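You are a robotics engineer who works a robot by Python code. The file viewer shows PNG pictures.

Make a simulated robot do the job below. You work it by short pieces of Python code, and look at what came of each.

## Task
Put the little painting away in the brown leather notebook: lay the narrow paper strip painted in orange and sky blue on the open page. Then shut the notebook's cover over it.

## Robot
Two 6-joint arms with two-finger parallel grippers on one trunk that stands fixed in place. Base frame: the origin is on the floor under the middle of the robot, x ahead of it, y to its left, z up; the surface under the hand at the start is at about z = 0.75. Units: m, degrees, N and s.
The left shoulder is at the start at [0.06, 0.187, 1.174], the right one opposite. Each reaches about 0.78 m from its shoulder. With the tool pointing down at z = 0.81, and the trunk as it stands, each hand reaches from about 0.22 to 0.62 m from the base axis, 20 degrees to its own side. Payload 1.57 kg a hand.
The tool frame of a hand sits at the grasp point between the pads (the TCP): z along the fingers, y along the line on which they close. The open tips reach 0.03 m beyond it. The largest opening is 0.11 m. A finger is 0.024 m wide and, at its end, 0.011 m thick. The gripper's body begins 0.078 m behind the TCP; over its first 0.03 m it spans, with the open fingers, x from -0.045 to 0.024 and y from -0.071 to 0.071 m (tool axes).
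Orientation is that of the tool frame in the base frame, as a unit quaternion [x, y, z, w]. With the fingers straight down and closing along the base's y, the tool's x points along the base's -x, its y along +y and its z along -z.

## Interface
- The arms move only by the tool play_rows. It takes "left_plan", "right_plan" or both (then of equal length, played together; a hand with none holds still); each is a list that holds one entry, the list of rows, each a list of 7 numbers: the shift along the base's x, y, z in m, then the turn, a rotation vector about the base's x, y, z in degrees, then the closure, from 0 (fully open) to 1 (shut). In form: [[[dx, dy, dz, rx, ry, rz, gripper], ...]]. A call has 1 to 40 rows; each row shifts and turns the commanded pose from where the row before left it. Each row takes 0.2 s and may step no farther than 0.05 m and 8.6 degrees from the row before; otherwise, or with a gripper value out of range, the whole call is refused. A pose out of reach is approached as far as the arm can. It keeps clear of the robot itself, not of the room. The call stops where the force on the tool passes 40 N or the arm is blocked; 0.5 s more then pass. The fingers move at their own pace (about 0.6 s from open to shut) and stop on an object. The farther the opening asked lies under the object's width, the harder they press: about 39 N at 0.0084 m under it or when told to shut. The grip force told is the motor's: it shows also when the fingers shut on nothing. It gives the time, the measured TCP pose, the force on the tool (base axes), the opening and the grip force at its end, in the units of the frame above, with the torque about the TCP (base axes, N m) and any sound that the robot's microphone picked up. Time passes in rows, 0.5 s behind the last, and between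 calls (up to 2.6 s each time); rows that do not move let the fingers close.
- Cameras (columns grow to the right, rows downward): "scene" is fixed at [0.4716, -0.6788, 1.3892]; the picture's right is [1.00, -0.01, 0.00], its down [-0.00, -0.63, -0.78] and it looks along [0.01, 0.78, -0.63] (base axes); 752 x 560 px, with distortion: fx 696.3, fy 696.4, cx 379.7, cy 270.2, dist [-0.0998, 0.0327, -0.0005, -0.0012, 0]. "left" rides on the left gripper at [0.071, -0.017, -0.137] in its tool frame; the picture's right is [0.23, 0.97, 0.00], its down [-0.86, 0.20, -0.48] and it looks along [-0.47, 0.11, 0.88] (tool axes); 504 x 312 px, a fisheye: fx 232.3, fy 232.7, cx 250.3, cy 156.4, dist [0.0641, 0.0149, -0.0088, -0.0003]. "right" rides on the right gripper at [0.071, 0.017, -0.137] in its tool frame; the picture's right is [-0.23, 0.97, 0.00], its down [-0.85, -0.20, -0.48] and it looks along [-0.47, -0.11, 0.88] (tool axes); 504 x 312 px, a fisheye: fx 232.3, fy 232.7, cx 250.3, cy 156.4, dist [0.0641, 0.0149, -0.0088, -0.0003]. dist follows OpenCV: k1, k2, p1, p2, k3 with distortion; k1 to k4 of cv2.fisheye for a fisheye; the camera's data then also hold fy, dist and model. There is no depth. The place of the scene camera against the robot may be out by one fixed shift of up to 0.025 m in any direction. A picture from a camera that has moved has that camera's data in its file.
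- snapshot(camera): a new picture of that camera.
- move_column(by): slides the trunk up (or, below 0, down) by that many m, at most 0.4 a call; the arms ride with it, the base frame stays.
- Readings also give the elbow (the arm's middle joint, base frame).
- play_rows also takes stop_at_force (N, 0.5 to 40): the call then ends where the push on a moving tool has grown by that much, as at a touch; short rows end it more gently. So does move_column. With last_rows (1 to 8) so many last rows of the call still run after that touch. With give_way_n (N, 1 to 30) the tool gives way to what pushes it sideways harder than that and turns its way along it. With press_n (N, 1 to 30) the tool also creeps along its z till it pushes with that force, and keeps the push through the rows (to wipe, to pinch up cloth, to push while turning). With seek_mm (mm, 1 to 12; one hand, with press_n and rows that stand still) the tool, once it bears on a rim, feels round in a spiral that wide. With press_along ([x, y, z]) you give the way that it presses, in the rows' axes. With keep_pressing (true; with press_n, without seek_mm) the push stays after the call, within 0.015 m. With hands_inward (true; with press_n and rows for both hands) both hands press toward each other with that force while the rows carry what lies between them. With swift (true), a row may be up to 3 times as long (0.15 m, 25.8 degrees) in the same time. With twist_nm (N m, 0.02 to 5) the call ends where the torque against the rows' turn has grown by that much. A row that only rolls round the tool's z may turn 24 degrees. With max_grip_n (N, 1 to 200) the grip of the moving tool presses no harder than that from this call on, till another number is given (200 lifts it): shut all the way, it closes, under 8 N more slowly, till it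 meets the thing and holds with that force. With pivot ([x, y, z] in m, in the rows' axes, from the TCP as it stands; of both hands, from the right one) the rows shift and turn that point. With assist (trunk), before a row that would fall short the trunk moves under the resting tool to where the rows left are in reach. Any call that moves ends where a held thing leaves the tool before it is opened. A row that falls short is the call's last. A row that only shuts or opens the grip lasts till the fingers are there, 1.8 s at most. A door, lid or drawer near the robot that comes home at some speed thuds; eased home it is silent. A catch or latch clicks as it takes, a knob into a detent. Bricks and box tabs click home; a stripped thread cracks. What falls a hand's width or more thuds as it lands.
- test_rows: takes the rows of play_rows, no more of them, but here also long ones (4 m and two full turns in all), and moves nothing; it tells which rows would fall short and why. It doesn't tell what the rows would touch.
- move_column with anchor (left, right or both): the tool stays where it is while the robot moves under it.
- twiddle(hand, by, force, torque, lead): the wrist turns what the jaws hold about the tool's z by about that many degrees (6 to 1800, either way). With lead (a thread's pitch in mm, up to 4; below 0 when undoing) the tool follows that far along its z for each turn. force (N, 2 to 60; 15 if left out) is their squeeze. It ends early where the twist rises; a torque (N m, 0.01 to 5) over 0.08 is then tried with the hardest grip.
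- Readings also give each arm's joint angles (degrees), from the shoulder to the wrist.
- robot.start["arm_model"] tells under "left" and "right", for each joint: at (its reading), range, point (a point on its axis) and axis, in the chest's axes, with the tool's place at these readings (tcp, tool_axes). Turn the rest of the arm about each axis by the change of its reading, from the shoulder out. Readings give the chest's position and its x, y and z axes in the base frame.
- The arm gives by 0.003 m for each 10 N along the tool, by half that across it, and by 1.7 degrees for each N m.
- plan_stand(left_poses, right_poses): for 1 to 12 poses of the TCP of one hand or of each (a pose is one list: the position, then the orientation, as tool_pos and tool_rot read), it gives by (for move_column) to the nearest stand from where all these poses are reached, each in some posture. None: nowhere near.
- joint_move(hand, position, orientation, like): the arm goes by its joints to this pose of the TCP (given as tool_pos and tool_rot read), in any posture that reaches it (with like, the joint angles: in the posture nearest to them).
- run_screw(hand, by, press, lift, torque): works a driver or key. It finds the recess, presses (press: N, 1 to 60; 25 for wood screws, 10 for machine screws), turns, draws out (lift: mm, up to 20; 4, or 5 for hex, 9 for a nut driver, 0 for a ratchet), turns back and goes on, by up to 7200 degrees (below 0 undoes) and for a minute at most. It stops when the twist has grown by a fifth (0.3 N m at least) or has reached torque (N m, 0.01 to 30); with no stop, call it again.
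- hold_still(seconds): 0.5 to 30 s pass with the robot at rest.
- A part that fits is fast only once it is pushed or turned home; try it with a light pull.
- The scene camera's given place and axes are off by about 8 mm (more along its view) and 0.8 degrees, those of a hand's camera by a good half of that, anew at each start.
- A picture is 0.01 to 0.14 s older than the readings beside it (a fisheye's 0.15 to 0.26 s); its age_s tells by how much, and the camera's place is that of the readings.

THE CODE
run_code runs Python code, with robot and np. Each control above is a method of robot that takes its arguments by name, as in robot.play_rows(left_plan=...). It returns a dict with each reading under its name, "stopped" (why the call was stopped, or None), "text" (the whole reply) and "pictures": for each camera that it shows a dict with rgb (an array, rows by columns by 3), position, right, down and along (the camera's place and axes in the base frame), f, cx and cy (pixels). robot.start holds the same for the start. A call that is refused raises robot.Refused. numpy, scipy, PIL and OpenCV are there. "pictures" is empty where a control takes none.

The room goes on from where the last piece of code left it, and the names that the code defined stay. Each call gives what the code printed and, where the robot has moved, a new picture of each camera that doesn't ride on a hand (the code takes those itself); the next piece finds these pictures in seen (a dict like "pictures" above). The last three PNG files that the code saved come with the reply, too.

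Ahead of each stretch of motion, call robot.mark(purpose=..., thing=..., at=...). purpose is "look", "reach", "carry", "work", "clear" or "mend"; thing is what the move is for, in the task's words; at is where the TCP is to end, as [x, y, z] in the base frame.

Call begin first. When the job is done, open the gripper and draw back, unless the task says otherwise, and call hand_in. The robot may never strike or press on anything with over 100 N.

Request:
begin()

```text
The code runs in /workdir/runs/start0.
time: 0.0
left_tool_pos: [0.3908, 0.1127, 1.0146]
left_tool_rot: [0.001, 1.0, 0.0, -0.001]
left_wrist_force: [0.1, -0.4, 0.3]
left_torque: [0.02, 0.03, 0.01]
left_gripper_width: 0.1098
left_finger_force: 0.0
left_joint angles: [-12.6, 23.7, 0.0, 114.4, 0.1, 41.8, 12.5]
left_elbow: [0.2008, 0.1562, 1.4218]
right_tool_pos: [0.3743, -0.2453, 1.0259]
right_tool_rot: [-0.001, 1.0, 0.0, -0.001]
right_wrist_force: [-0.7, 0.2, 0.1]
right_torque: [0.0, -0.01, 0.01]
right_gripper_width: 0.1098
right_finger_force: 0.0
right_joint angles: [10.3, 19.2, 0.0, 118.2, 0.0, 42.6, -10.3]
right_elbow: [0.1816, -0.2092, 1.4308]
trunk travel left (down, up): [-0.702, 0.288]
chest position: [0.0011, -0.0004, 1.1735]
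chest axes: [[1.0, -0.0002, -0.0011], [0.0002, 1.0, 0.0004], [0.0011, -0.0004, 1.0]]
at 0 s; pictures: scene
```

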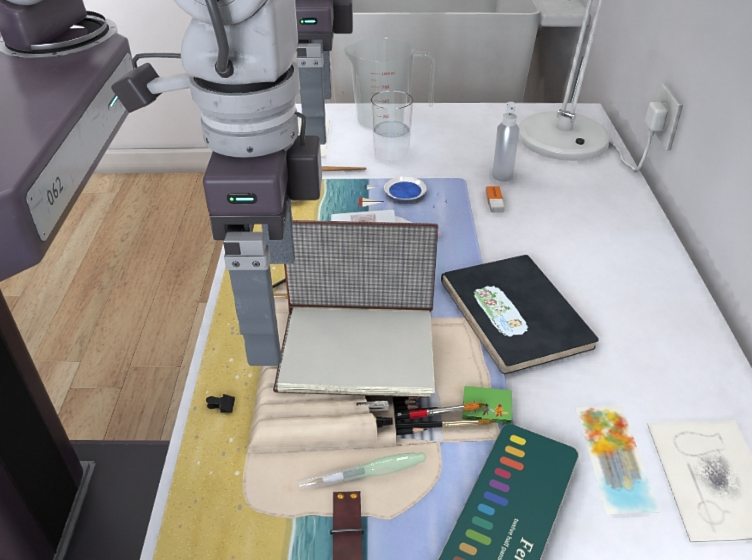

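```python
from PIL import Image
import cv2, json
print({k:(v if k not in('pictures','arm_model') else '...') for k,v in robot.start.items()})
print(robot.start['arm_model'])
pics={}
for c in ['scene','left','right']:
    r=robot.snapshot(camera=c)
    p=r['pictures'][c]; pics[c]=p
    print(c,{k:v for k,v in p.items() if k!='rgb'})
    im=Image.fromarray(p['rgb']); im=im.resize((im.width*2,im.height*2),Image.LANCZOS); im.save(c+'.png')
```

```text
{'stopped': None, 'text': 'time: 0.0\nleft_tool_pos: [0.3908, 0.1127, 1.0146]\nleft_tool_rot: [0.001, 1.0, 0.0, -0.001]\nleft_wrist_force: [0.1, -0.4, 0.3]\nleft_torque: [0.02, 0.03, 0.01]\nleft_gripper_width: 0.1098\nleft_finger_force: 0.0\nleft_joint angles: [-12.6, 23.7, 0.0, 114.4, 0.1, 41.8, 12.5]\nleft_elbow: [0.2008, 0.1562, 1.4218]\nright_tool_pos: [0.3743, -0.2453, 1.0259]\nright_tool_rot: [-0.001, 1.0, 0.0, -0.001]\nright_wrist_force: [-0.7, 0.2, 0.1]\nright_torque: [0.0, -0.01, 0.01]\nright_gripper_width: 0.1098\nright_finger_force: 0.0\nright_joint angles: [10.3, 19.2, 0.0, 118.2, 0.0, 42.6, -10.3]\nright_elbow: [0.1816, -0.2092, 1.4308]\ntrunk travel left (down, up): [-0.702, 0.288]\nchest position: [0.0011, -0.0004, 1.1735]\nchest axes: [[1.0, -0.0002, -0.0011], [0.0002, 1.0, 0.0004], [0.0011, -0.0004, 1.0]]', 'time': 0.0, 'left_tool_pos': [0.3908, 0.1127, 1.0146], 'left_tool_rot': [0.001, 1.0, 0.0, -0.001], 'left_wrist_force': [0.1, -0.4, 0.3], 'left_torque': [0.02, 0.03, 0.01], 'left_gripper_width': 0.1098, 'left_finger_force': 0.0, 'left_joint angles': [-12.6, 23.7, 0.0, 114.4, 0.1, 41.8, 12.5], 'left_elbow': [0.2008, 0.1562, 1.4218], 'right_tool_pos': [0.3743, -0.2453, 1.0259], 'right_tool_rot': [-0.001, 1.0, 0.0, -0.001], 'right_wrist_force': [-0.7, 0.2, 0.1], 'right_torque': [0.0, -0.01, 0.01], 'right_gripper_width':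 0.1098, 'right_finger_force': 0.0, 'right_joint angles': [10.3, 19.2, 0.0, 118.2, 0.0, 42.6, -10.3], 'right_elbow': [0.1816, -0.2092, 1.4308], 'trunk travel left (down, up)': [-0.702, 0.288], 'chest position': [0.0011, -0.0004, 1.1735], 'chest axes': [[1.0, -0.0002, -0.0011], [0.0002, 1.0, 0.0004], [0.0011, -0.0004, 1.0]], 'pictures': '...', 'arm_model': '...'}
{'left': {'at': [-12.58, 23.7, 0.0, 114.44, 0.09, 41.78, 12.48], 'range': [[-129.0, 129.0], [-18.0, 155.0], [0.0, 0.0], [2.0, 147.0], [-164.0, 164.0], [-55.0, 115.0], [-172.0, 172.0]], 'point': [[0.0588, 0.1878, -0.0997], [0.0587, 0.1878, 0.0003], [0.0923, 0.1803, 0.0789], [0.2004, 0.1562, 0.2487], [0.277, 0.1391, 0.2112], [0.3885, 0.1142, 0.084], [0.3887, 0.1141, 0.014]], 'axis': [[-0.0011, 0.0004, 1.0], [0.2178, 0.976, -0.0001], [0.0, 0.0, 0.0], [0.2178, 0.976, -0.0001], [-0.6522, 0.1456, 0.744], [0.2167, 0.9762, -0.0011], [-0.0023, 0.0017, 1.0]], 'slides': [False, False, False, False, False, False, False], 'tcp': [0.3891, 0.1138, -0.159], 'tool_axes': [[-1.0, 0.0005, -0.0023], [0.0005, 1.0, -0.0017], [0.0023, -0.0017, -1.0]]}, 'right': {'at': [10.31, 19.22, 0.0, 118.22, -0.01, 42.56, -10.3], 'range': [[-129.0, 129.0], [-18.0, 155.0], [0.0, 0.0], [2.0, 147.0], [-164.0, 164.0], [-55.0, 115.0], [-172.0, 172.0]], 'point': [[0.0588, -0.187, -0.0995], [0.0587, -0.187, 0.0005], [0.0864, -0.192, 0.0814], [0.182, -0.2093, 0.2594], [0.2597, -0.2235, 0.2228], [0.3736, -0.2442, 0.0971], [0.3737, -0.2442, 0.0271]], 'axis': [[0.0011, -0.0004, -1.0], [0.179, 0.9839, -0.0002], [0.0, 0.0, 0.0], [0.179, 0.9839, -0.0002], [0.6663, -0.1213, -0.7358], [0.1789, 0.9839, -0.0002], [0.0011, -0.0004, -1.0]], 'slides': [False, False, False, False, False, False, False], 'tcp': [0.3739, -0.2443, -0.1459], 'tool_axes': [[-1.0, 0.0002, -0.0011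], [0.0002, 1.0, -0.0004], [0.0011, -0.0004, -1.0]]}}
scene {'position': array([ 0.4716, -0.6788,  1.3892]), 'right': array([ 1.    , -0.0075,  0.    ]), 'down': array([-0.0047, -0.6261, -0.7797]), 'along': array([ 0.0059,  0.7797, -0.6261]), 'f': 696.3, 'cx': 379.7, 'cy': 270.2, 'fy': 696.4, 'dist': array([-0.0998,  0.0327, -0.0005, -0.0012,  0.    ]), 'model': 'radial', 'age_s': 0.026}
left {'position': array([0.3196, 0.0971, 1.1507]), 'right': array([-0.2259,  0.9741, -0.0017]), 'down': array([0.8559, 0.1994, 0.4772]), 'along': array([ 0.4652,  0.1063, -0.8788]), 'f': 232.3, 'cx': 250.3, 'cy': 156.4, 'fy': 232.7, 'dist': array([ 0.0641,  0.0149, -0.0088, -0.0003]), 'model': 'fisheye', 'age_s': 0.179}
right {'position': array([ 0.3045, -0.2292,  1.1635]), 'right': array([2.278e-01, 9.738e-01, 7.000e-04]), 'down': array([ 0.8554, -0.2005,  0.4776]), 'along': array([ 0.4652, -0.1081, -0.8786]), 'f': 232.3, 'cx': 250.3, 'cy': 156.4, 'fy': 232.7, 'dist': array([ 0.0641,  0.0149, -0.0088, -0.0003]), 'model': 'fisheye', 'age_s': 0.165}
at 0 s; pictures: scene.png, left.png, right.png
```

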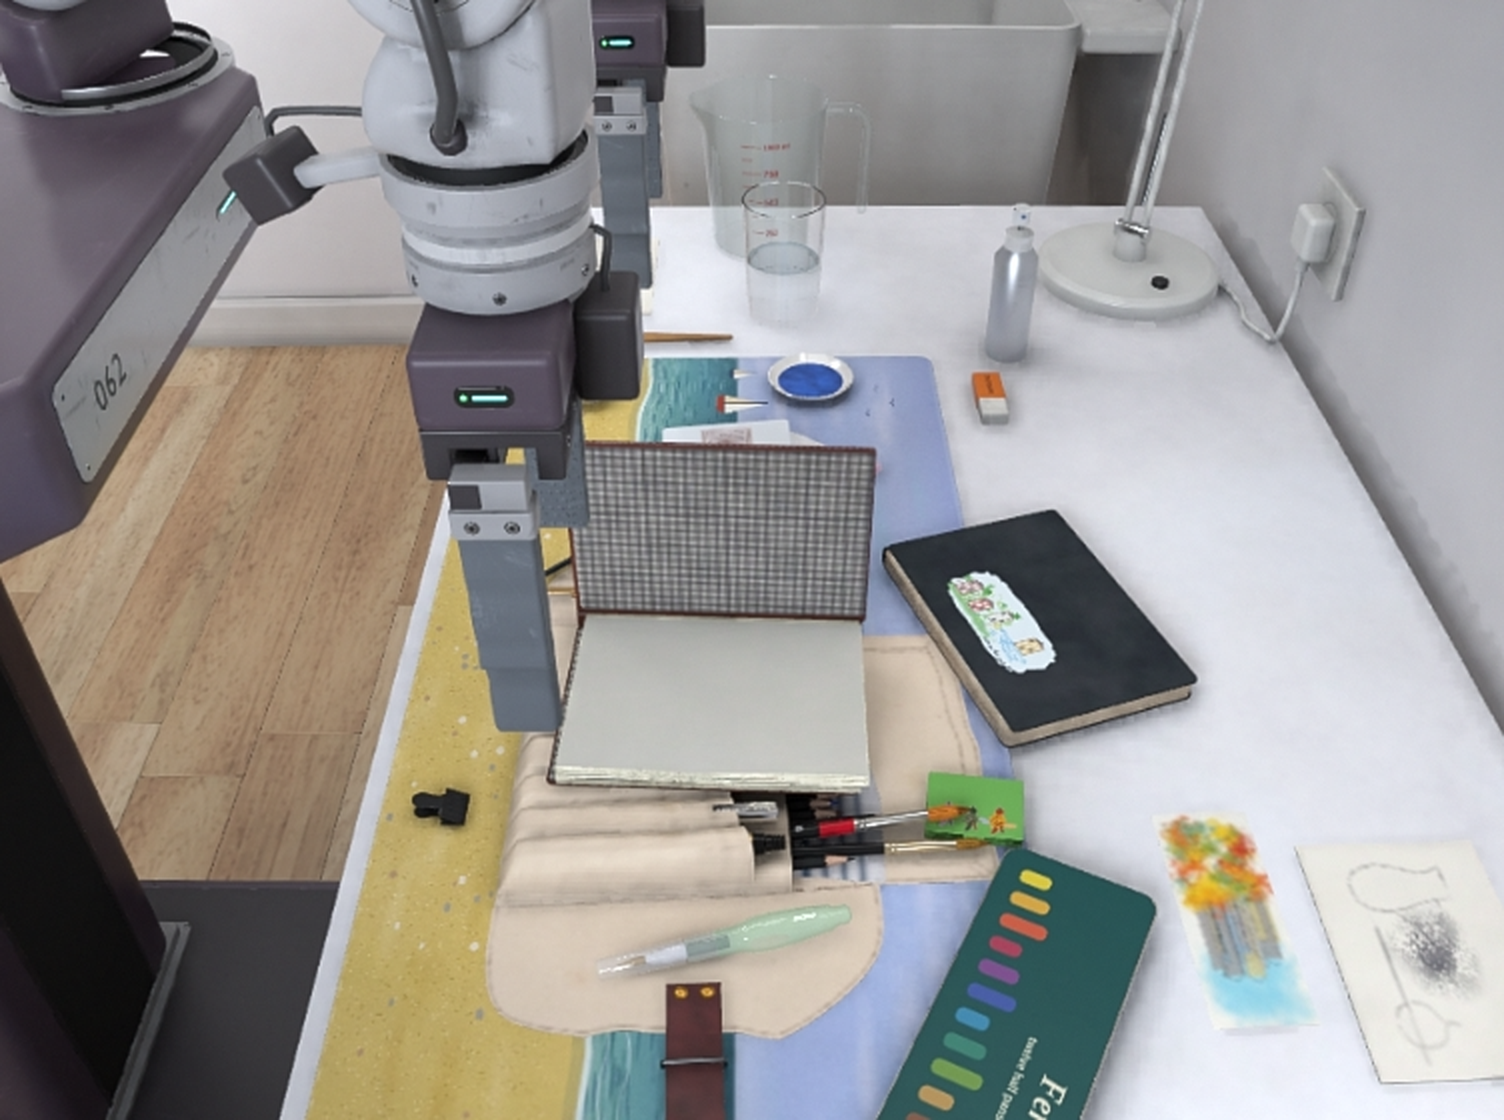

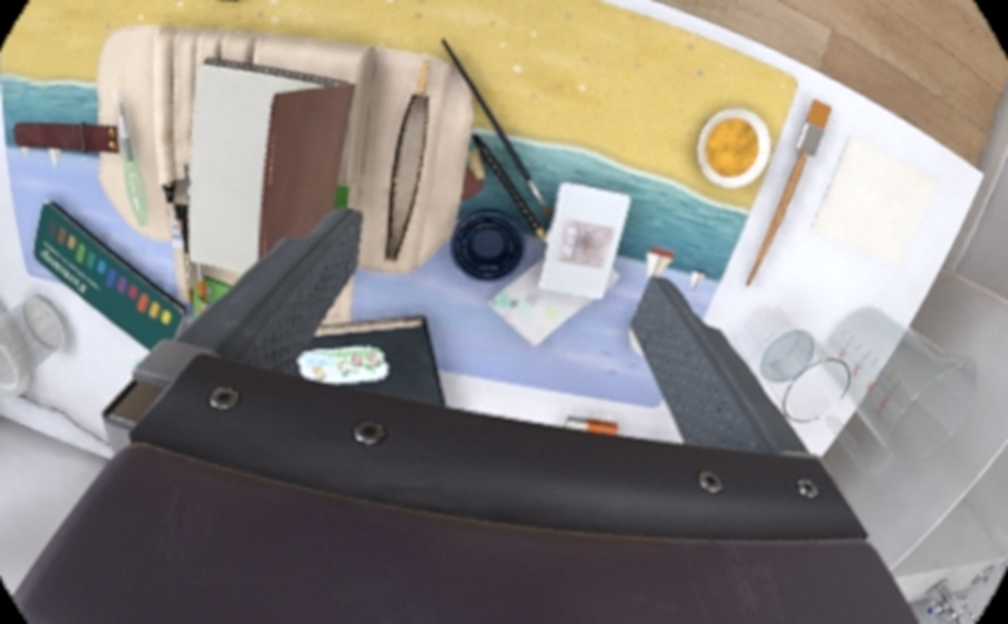

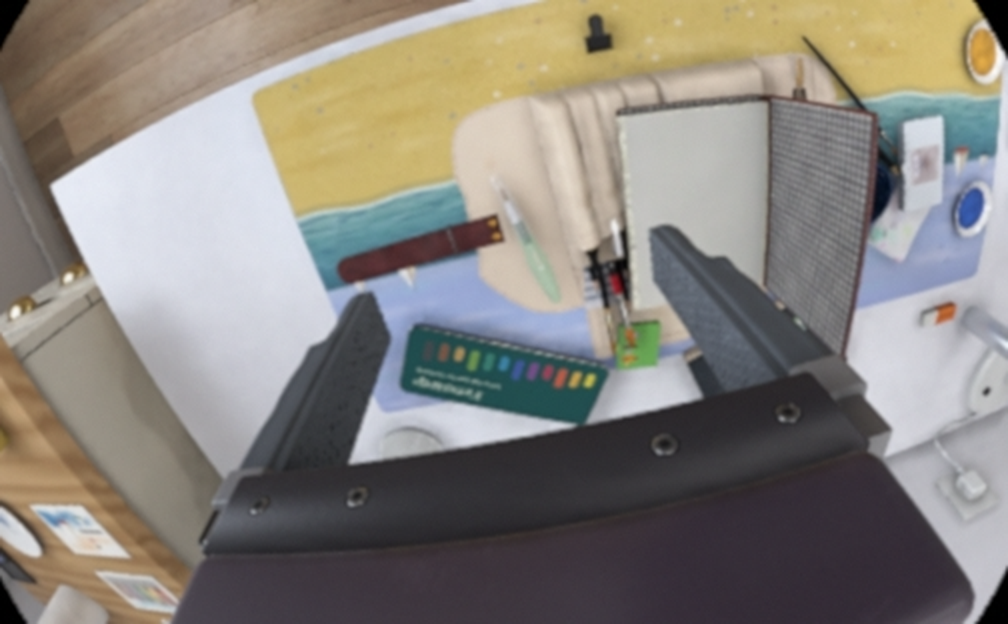

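```python
def ray(p,u,v):
    K=np.array([[p['f'],0,p['cx']],[0,p['fy'],p['cy']],[0,0,1.]])
    pt=np.array([[[u,v]]],float)
    if p['model']=='fisheye':
        x,y=cv2.fisheye.undistortPoints(pt,K,np.array(p['dist'],float))[0,0]
    else:
        x,y=cv2.undistortPoints(pt,K,np.array(p['dist'],float))[0,0]
    d=x*p['right']+y*p['down']+p['along']
    return np.array(p['position']),d/np.linalg.norm(d)
def onz(p,u,v,z):
    o,d=ray(p,u,v); return o+d*(z-o[2])/d[2]
def proj(p,P):
    P=np.atleast_2d(np.array(P,float))-p['position']
    C=np.stack([P@p['right'],P@p['down'],P@p['along']],1)
    K=np.array([[p['f'],0,p['cx']],[0,p['fy'],p['cy']],[0,0,1.]])
    if p['model']=='fisheye':
        uv,_=cv2.fisheye.projectPoints(C[:,None,:],np.zeros(3),np.zeros(3),K,np.array(p['dist'],float))
    else:
        uv,_=cv2.projectPoints(C[:,None,:],np.zeros(3),np.zeros(3),K,np.array(p['dist'],float))
    return uv[:,0,:]
def tri(obs):
    A=np.zeros((3,3));b=np.zeros(3);R=[]
    for p,u,v in obs:
        o,d=ray(p,u,v);M=np.eye(3)-np.outer(d,d);A+=M;b+=M@o;R.append((o,M))
    X=np.linalg.solve(A,b)
    return X,[round(float(np.linalg.norm(M@(X-o))),4) for o,M in R]
def crop(p,box,s,name):
    im=Image.fromarray(p['rgb']).crop(box); im=im.resize((im.width*s,im.height*s),Image.BICUBIC); im.save(name)
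np.set_printoptions(precision=4,suppress=True)
S=pics['scene'];L=pics['left'];R=pics['right']
for n,(u,v) in dict(a=(578,408),b=(624,406),c=(659,512),d=(607,514)).items():
    print(n,onz(S,u,v,0.75))
crop(S,(540,380,752,560),6,'a.png')
crop(S,(250,200,480,440),5,'b.png')
crop(R,(270,10,480,200),6,'c.png')
```

```text
a [ 0.7114 -0.1461  0.75  ]
b [ 0.768  -0.1444  0.75  ]
c [ 0.7664 -0.2883  0.75  ]
d [ 0.7107 -0.2887  0.75  ]
at 0 s; pictures: a.png, b.png, c.png
```

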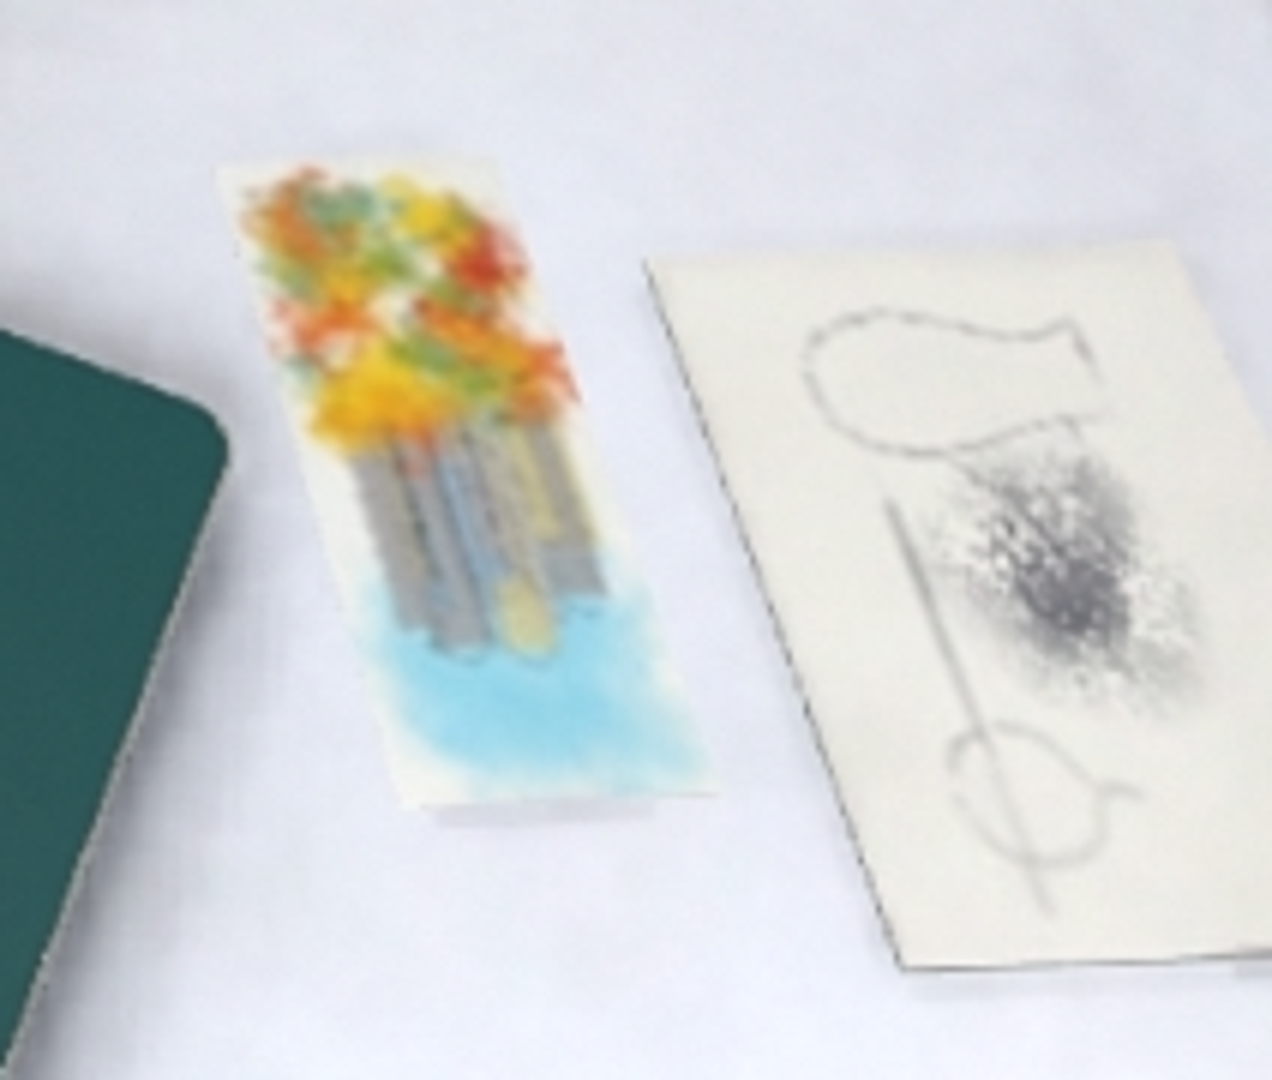

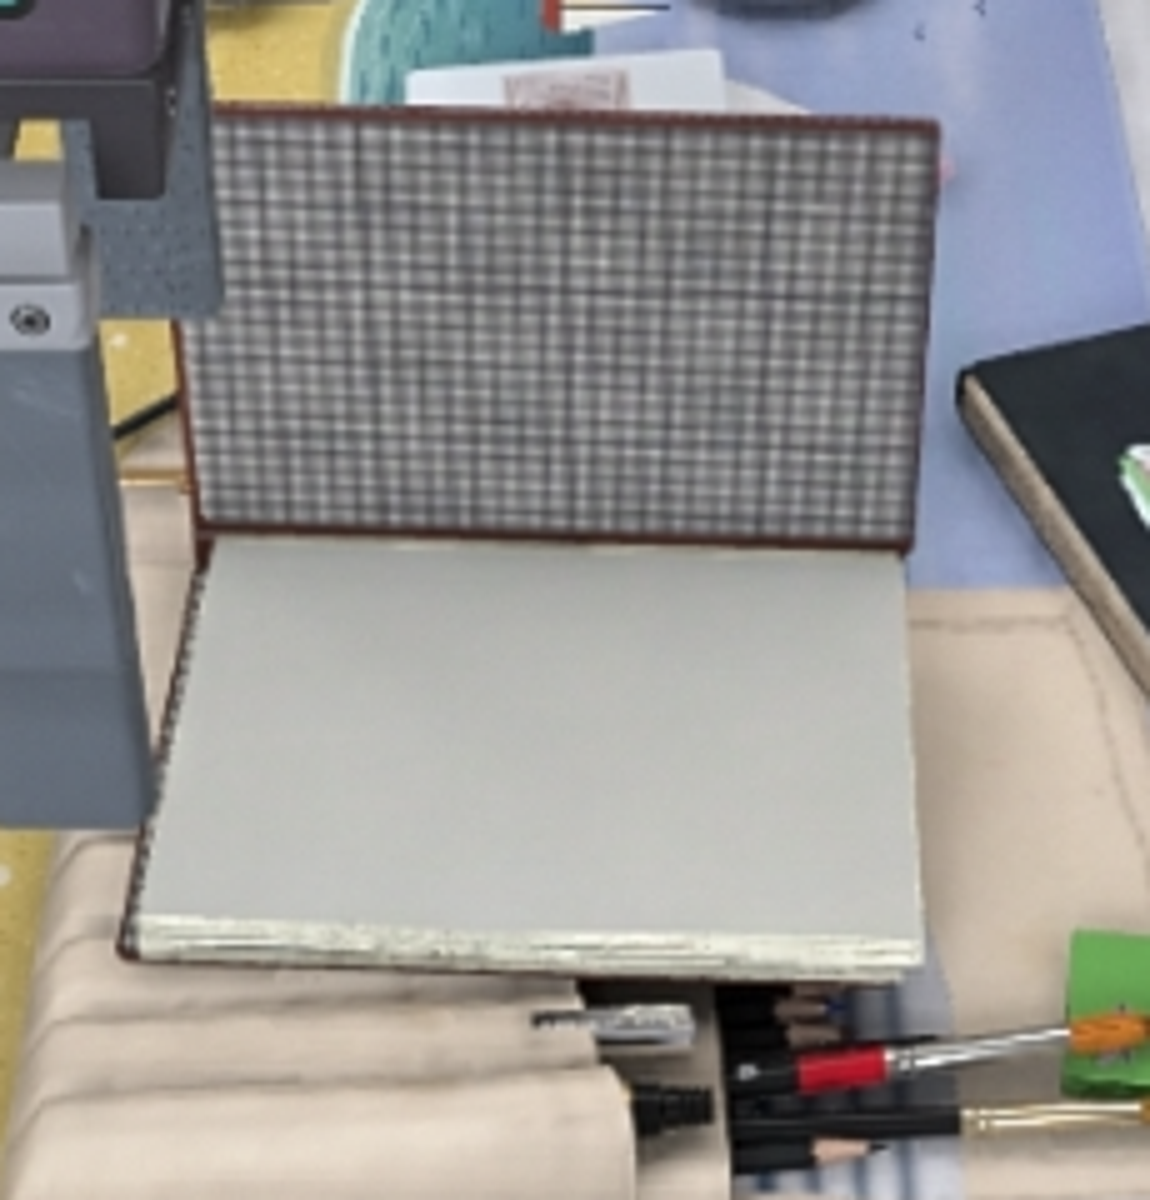

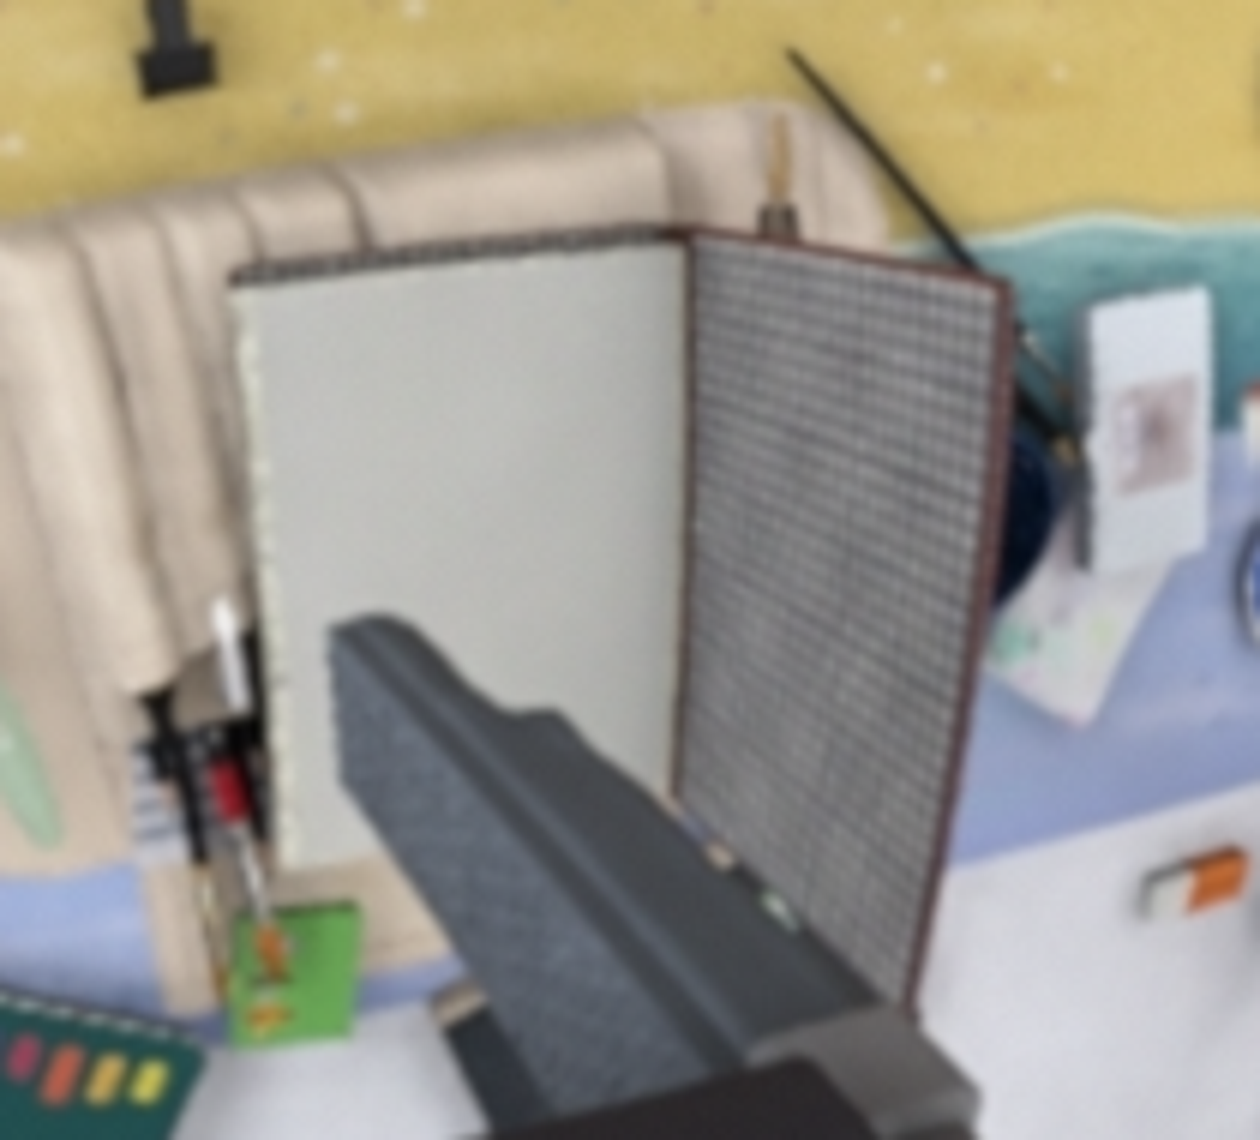

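```python
crop(L,(0,0,260,200),5,'a.png')
crop(R,(150,0,400,230),5,'b.png')
crop(S,(190,340,600,560),3,'c.png')
print('page nl',tri([(S,277,382),(R,312,57.6),(L,102,32)]))
print('page nr',tri([(S,434,387.2),(R,319.3,154),(L,95,131)]))
print('page fl',tri([(S,292.6,307.6),(R,383.8,50.6)]))
print('cover tl',tri([(R,438,57),(L,137,47)]))
print('cover tr',tri([(S,437.2,224),(R,422,180)]))
print('clip',tri([(S,227,403),(R,299,20.5)]))
print('blue',tri([(S,405,189.5),(R,485,104)]))
print('eraser',tri([(S,493.5,192),(R,472.5,156),(L,301,213.5)]))
print('rivet',tri([(S,340,496),(R,246.5,112),(L,56.5,65)]))
print('rivet',tri([(S,354,496),(R,248,118),(L,56.7,72.5)]))
print('yellow',tri([(S,518,440),(R,294.5,190),(L,82.5,158)]))
```

```text
page nl (array([ 0.3513, -0.1401,  0.7917]), [0.0069, 0.0012, 0.0077])
page nr (array([ 0.5283, -0.1519,  0.7934]), [0.009, 0.0041, 0.0069])
page fl (array([ 0.3616, -0.0109,  0.7891]), [0.0035, 0.0035])
cover tl (array([ 0.3499, -0.0132,  0.9212]), [0.0036, 0.0036])
cover tr (array([ 0.5431, -0.0057,  0.9129]), [0.0046, 0.0046])
clip (array([ 0.2938, -0.1432,  0.7591]), [0.0026, 0.0026])
blue (array([0.5196, 0.3264, 0.7481]), [0.0082, 0.0082])
eraser (array([0.6603, 0.3008, 0.7551]), [0.0144, 0.0045, 0.0102])
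rivet (array([ 0.4256, -0.2676,  0.759 ]), [0.008, 0.0037, 0.0108])
rivet (array([ 0.4395, -0.2677,  0.7585]), [0.0086, 0.0029, 0.0097])
yellow (array([ 0.617 , -0.209 ,  0.7695]), [0.01, 0.0052, 0.0092])
at 0 s; pictures: a.png, b.png, c.png
```

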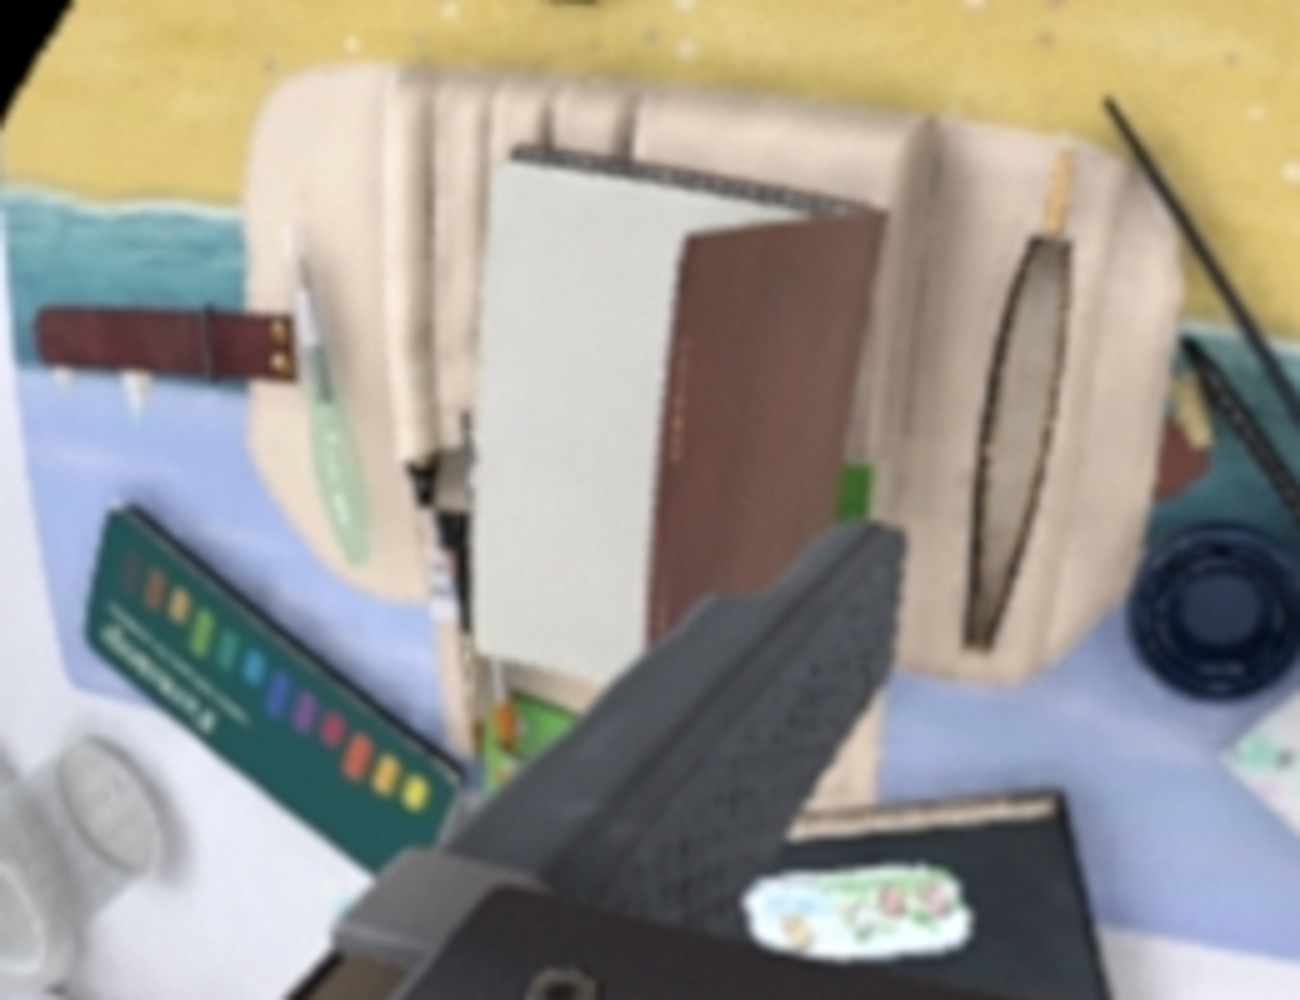

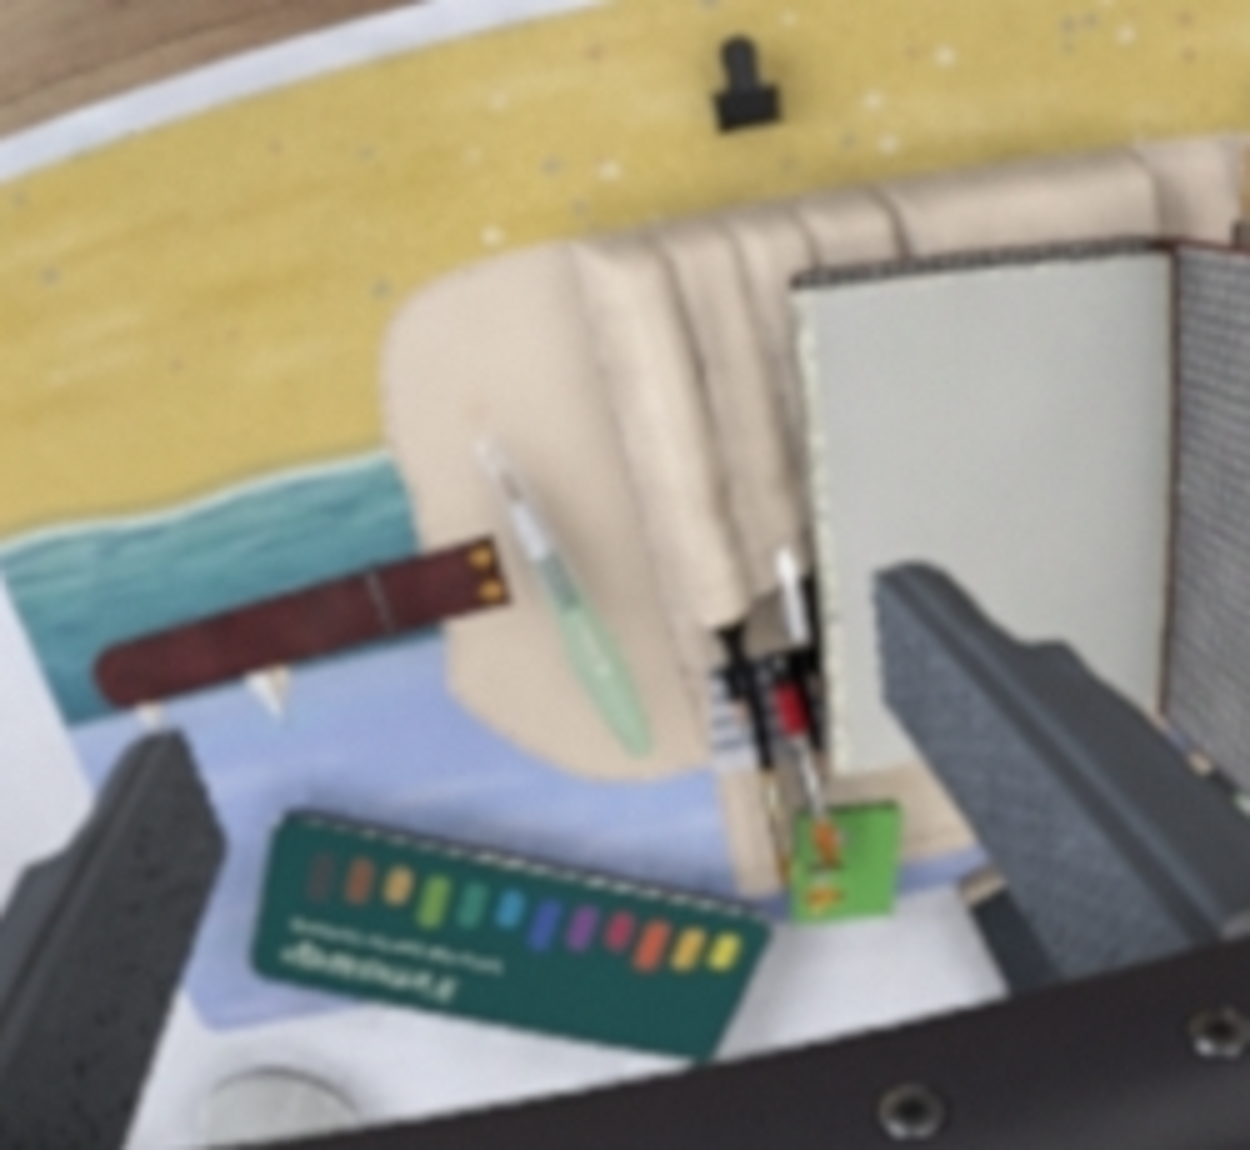

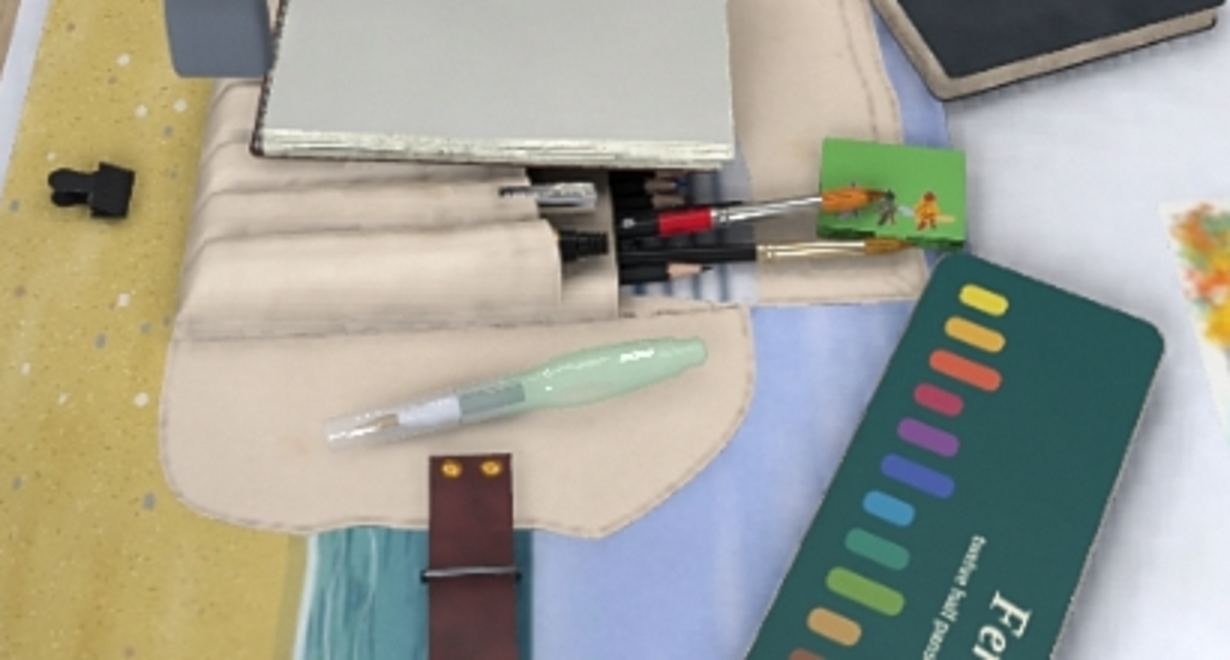

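```python
from scipy.spatial.transform import Rotation as Rot
st=robot.start
for h,cam in (('right',R),('left',L)):
    P=np.array(st[h+'_tool_pos']);Q=Rot.from_quat(st[h+'_tool_rot'])
    for sy in (-1,1):
        for yy in (0.055,0.066):
            pts=[P+Q.apply([sx*0.012,sy*yy,0.03]) for sx in (1,-1)]
            print(h,sy,yy,proj(S,pts).round(1).tolist(),proj(cam,pts).round(1).tolist())
crop(S,(220,220,320,380),7,'a.png')
crop(S,(280,60,360,170),9,'b.png')
crop(R,(130,90,400,230),5,'c.png')
print(onz(L,22,161,0.75),onz(R,206,225,0.75))
```

```text
right -1 0.055 [[236.1, 360.1], [266.7, 360.1]] [[180.4, 136.1], [190.4, 161.4]]
right -1 0.066 [[234.0, 370.4], [265.1, 370.4]] [[168.3, 139.1], [178.8, 163.9]]
right 1 0.055 [[254.3, 271.6], [280.8, 271.5]] [[317.4, 105.5], [320.7, 133.8]]
right 1 0.066 [[255.8, 264.1], [282.0, 264.0]] [[331.2, 102.8], [333.7, 131.2]]
left -1 0.055 [[297.1, 148.4], [317.2, 148.3]] [[182.2, 107.8], [179.1, 136.2]]
left -1 0.066 [[296.2, 152.9], [316.6, 152.8]] [[168.4, 105.2], [166.0, 133.6]]
left 1 0.055 [[304.5, 107.8], [322.7, 107.7]] [[319.9, 138.3], [309.9, 163.6]]
left 1 0.066 [[305.2, 104.2], [323.2, 104.1]] [[332.1, 141.3], [321.6, 166.1]]
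[ 0.6857 -0.4532  0.75  ] [ 0.6886 -0.433   0.75  ]
at 0 s; pictures: a.png, b.png, c.png
```

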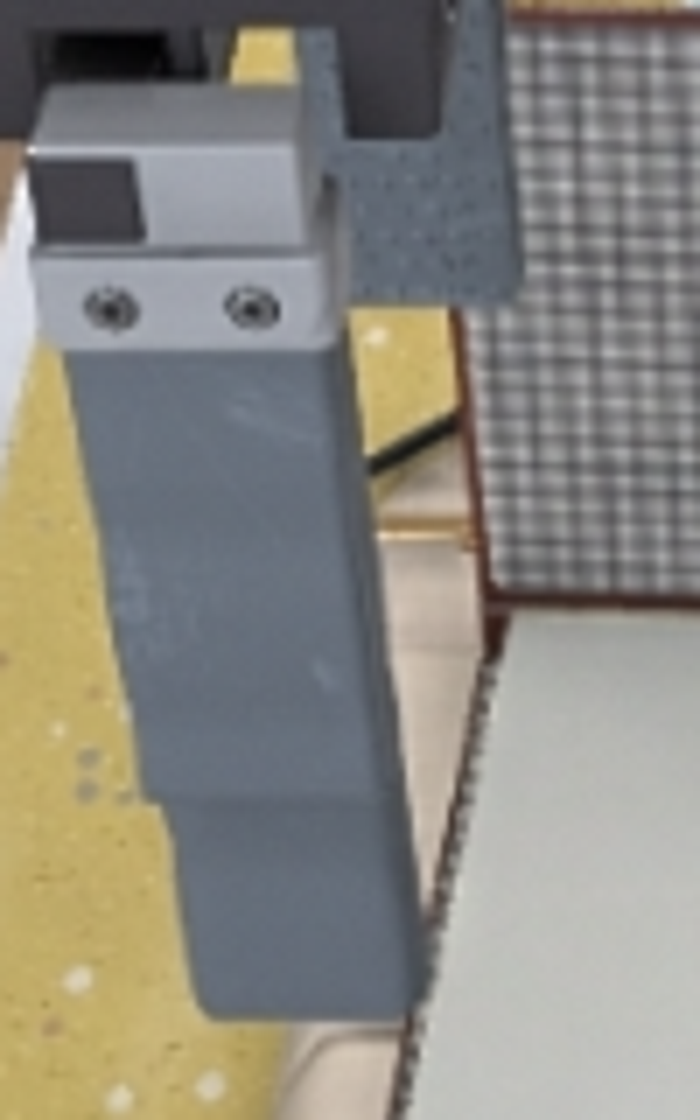

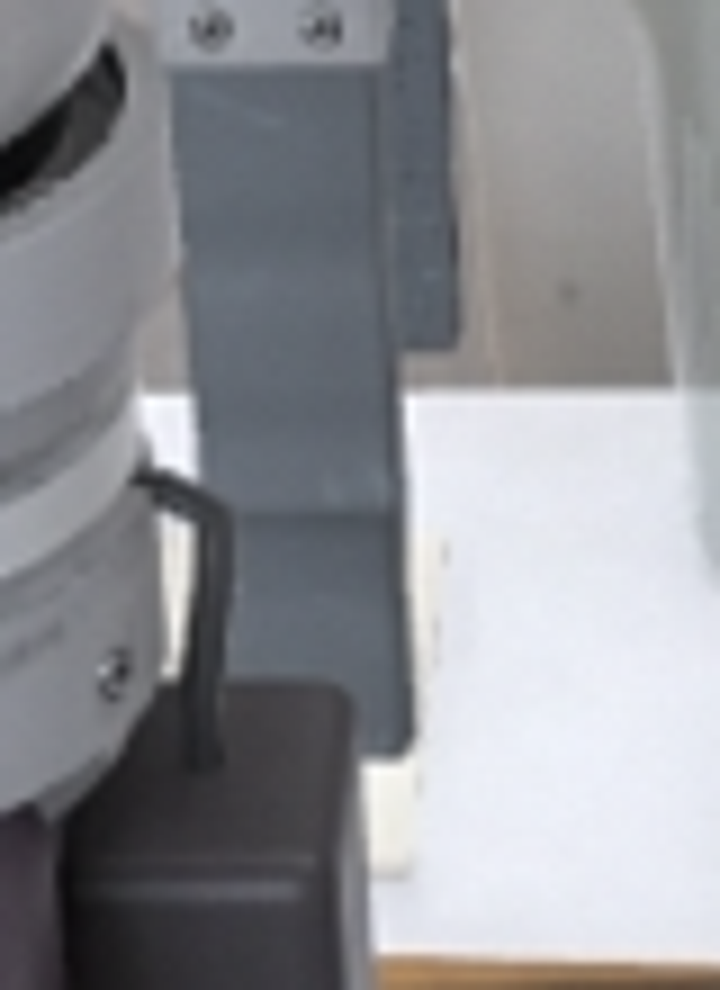

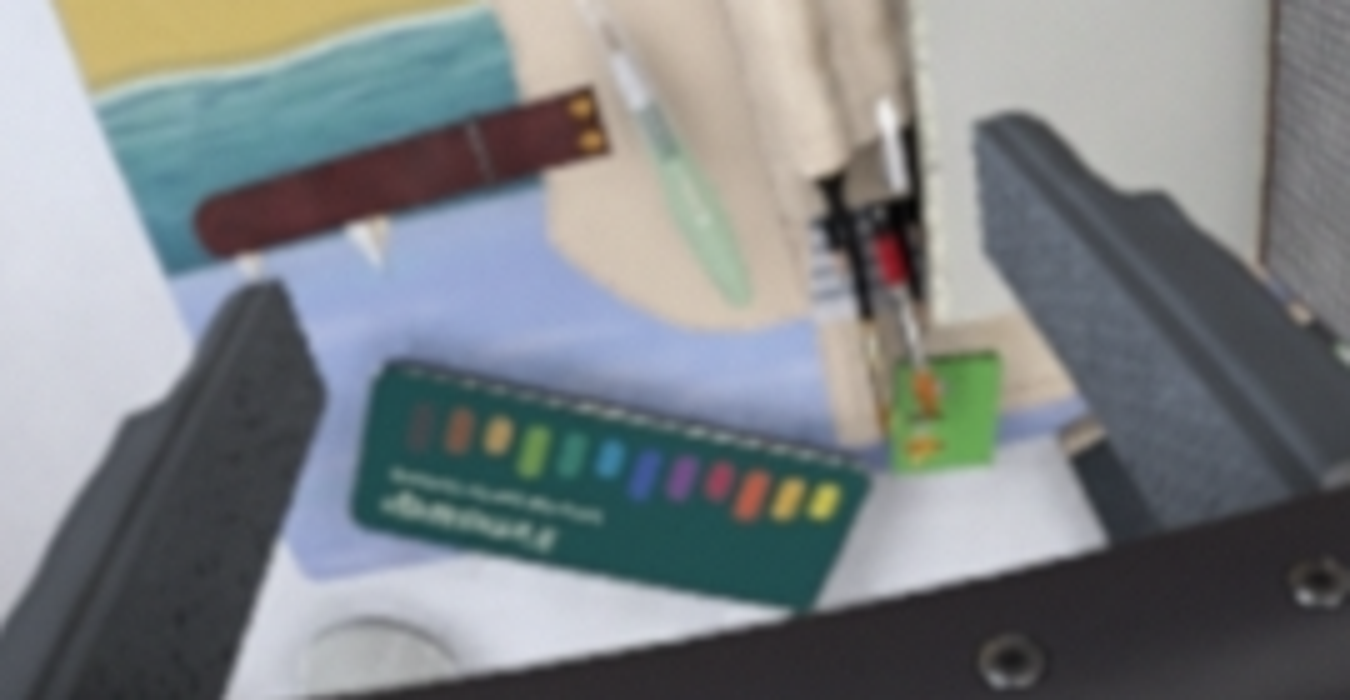

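```python
def snap(c,n=1):
    ps=[robot.snapshot(camera=c)['pictures'][c] for _ in range(n)]
    p=dict(ps[-1]); p['f32']=np.mean([q['rgb'].astype(np.float32) for q in ps],0); p['rgb']=p['f32'].round().astype(np.uint8); return p
S=snap('scene',12);R=snap('right',6);L=snap('left',6)
def enh(p,box,s,name,lo,hi):
    a=p['f32'][box[1]:box[3],box[0]:box[2]]
    a=cv2.resize(a,None,fx=s,fy=s,interpolation=cv2.INTER_CUBIC)
    Image.fromarray(np.clip((a-lo)/(hi-lo)*255,0,255).astype(np.uint8)).save(name)
enh(S,(560,390,690,540),8,'a.png',180,245)
enh(L,(0,110,110,250),8,'b.png',100,245)
```

```text
at 0 s; pictures: a.png, b.png
```

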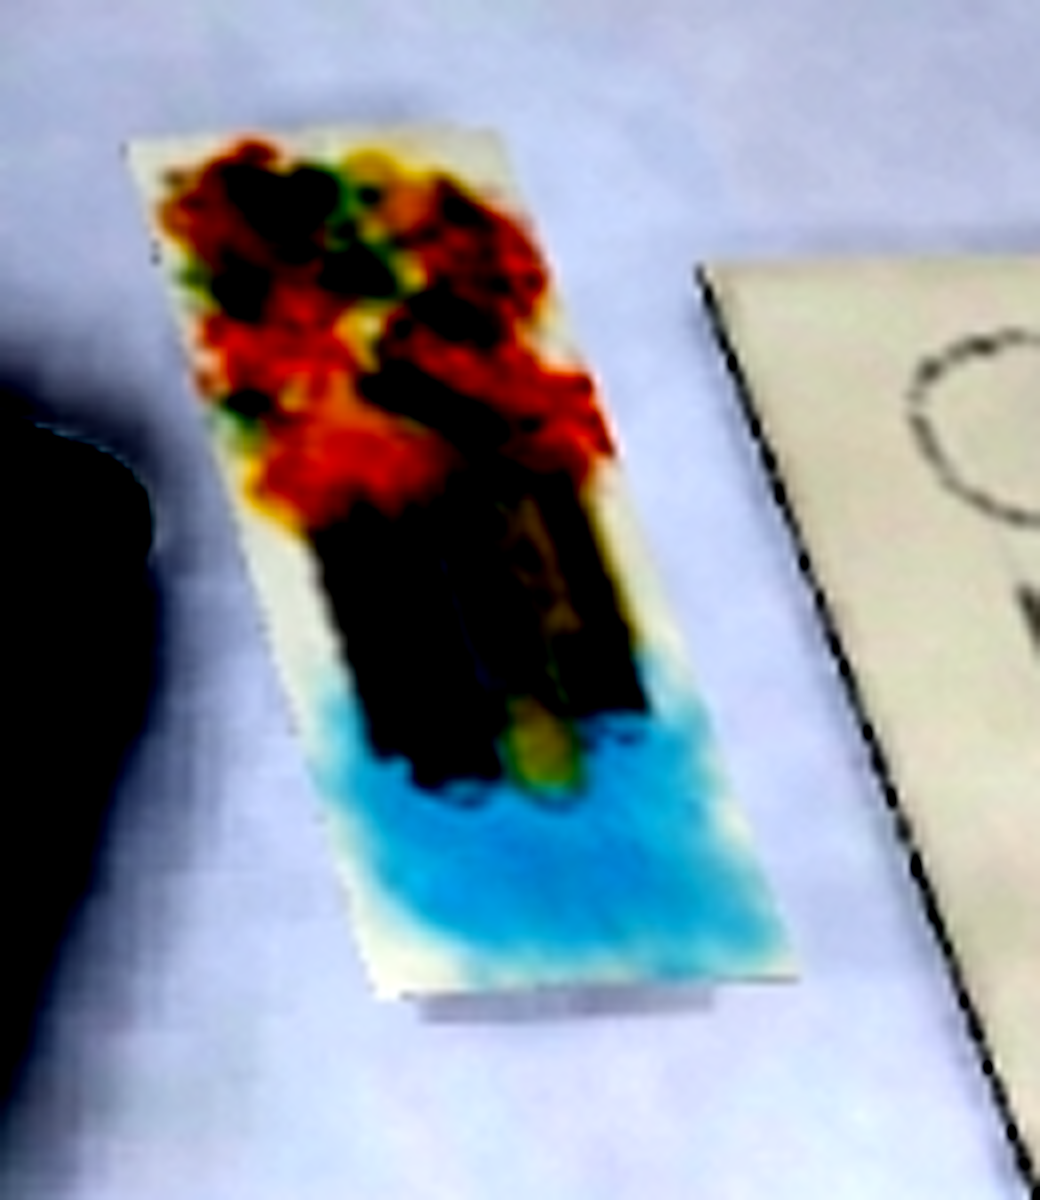

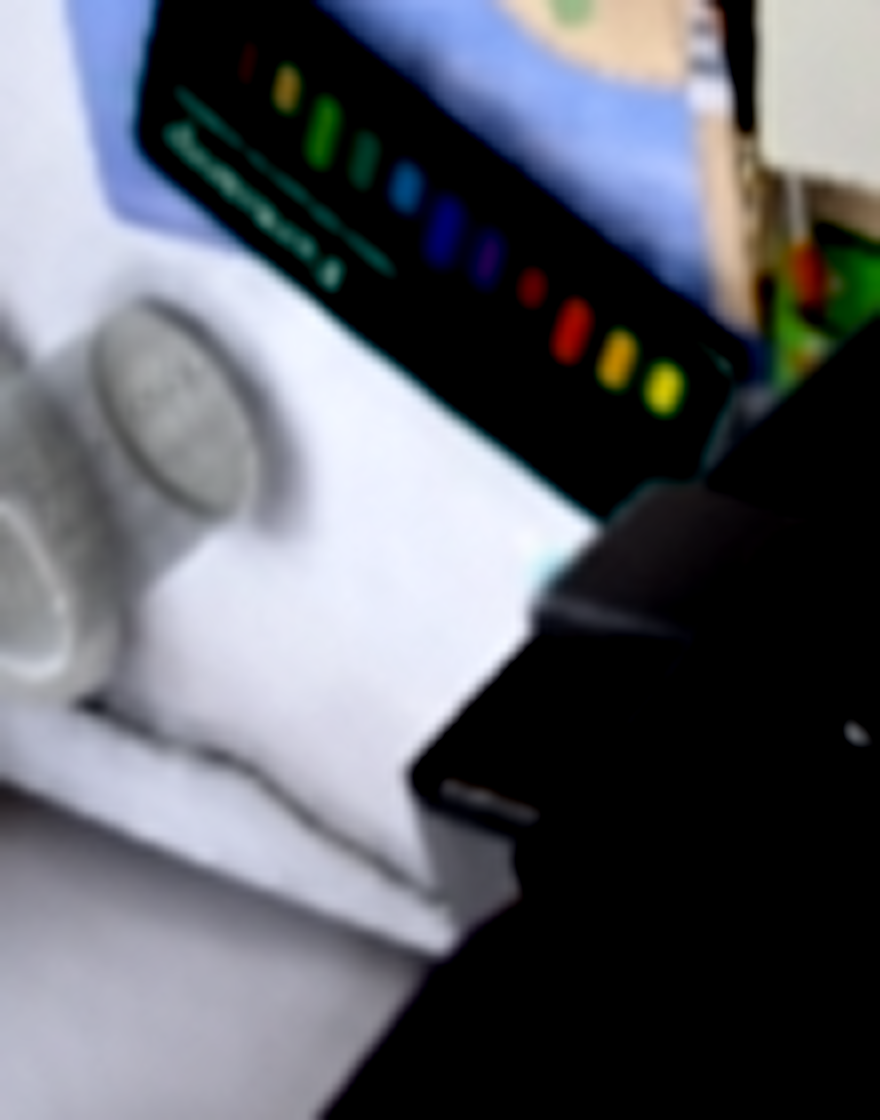

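```python
def ortho(p,x0,x1,y0,y1,z,res=0.001,grid=0.05,name=None,lo=0,hi=255):
    xs=np.arange(x0,x1,res);ys=np.arange(y1,y0,-res)
    X,Y=np.meshgrid(xs,ys);P=np.stack([X.ravel(),Y.ravel(),np.full(X.size,z)],1)
    uv=proj(p,P).astype(np.float32)
    uv[((P-p['position'])@p['along'])<0.005]=-10
    uv=uv.reshape(X.shape+(2,))
    im=cv2.remap(p['rgb'],uv[...,0],uv[...,1],cv2.INTER_CUBIC)
    im=np.clip((im.astype(float)-lo)/(hi-lo)*255,0,255).astype(np.uint8)
    if grid:
        for gx in np.arange(np.ceil(x0/grid)*grid,x1,grid):
            for gy in np.arange(np.ceil(y0/grid)*grid,y1,grid):
                cv2.drawMarker(im,(int(round((gx-x0)/res)),int(round((y1-gy)/res))),(255,0,0),cv2.MARKER_CROSS,6,1)
            cv2.putText(im,'%.2f'%gx,(int((gx-x0)/res)-14,12),0,0.35,(255,0,0),1)
        for gy in np.arange(np.ceil(y0/grid)*grid,y1,grid):
            cv2.putText(im,'%.2f'%gy,(0,int((y1-gy)/res)+4),0,0.35,(255,0,0),1)
    if name: Image.fromarray(im).save(name)
    return im
for p,n in ((S,'a'),(R,'b'),(L,'c')):
    ortho(p,0.2,0.95,-0.55,0.45,0.752,name=n+'.png')
```

```text
at 0 s; pictures: a.png, b.png, c.png
```

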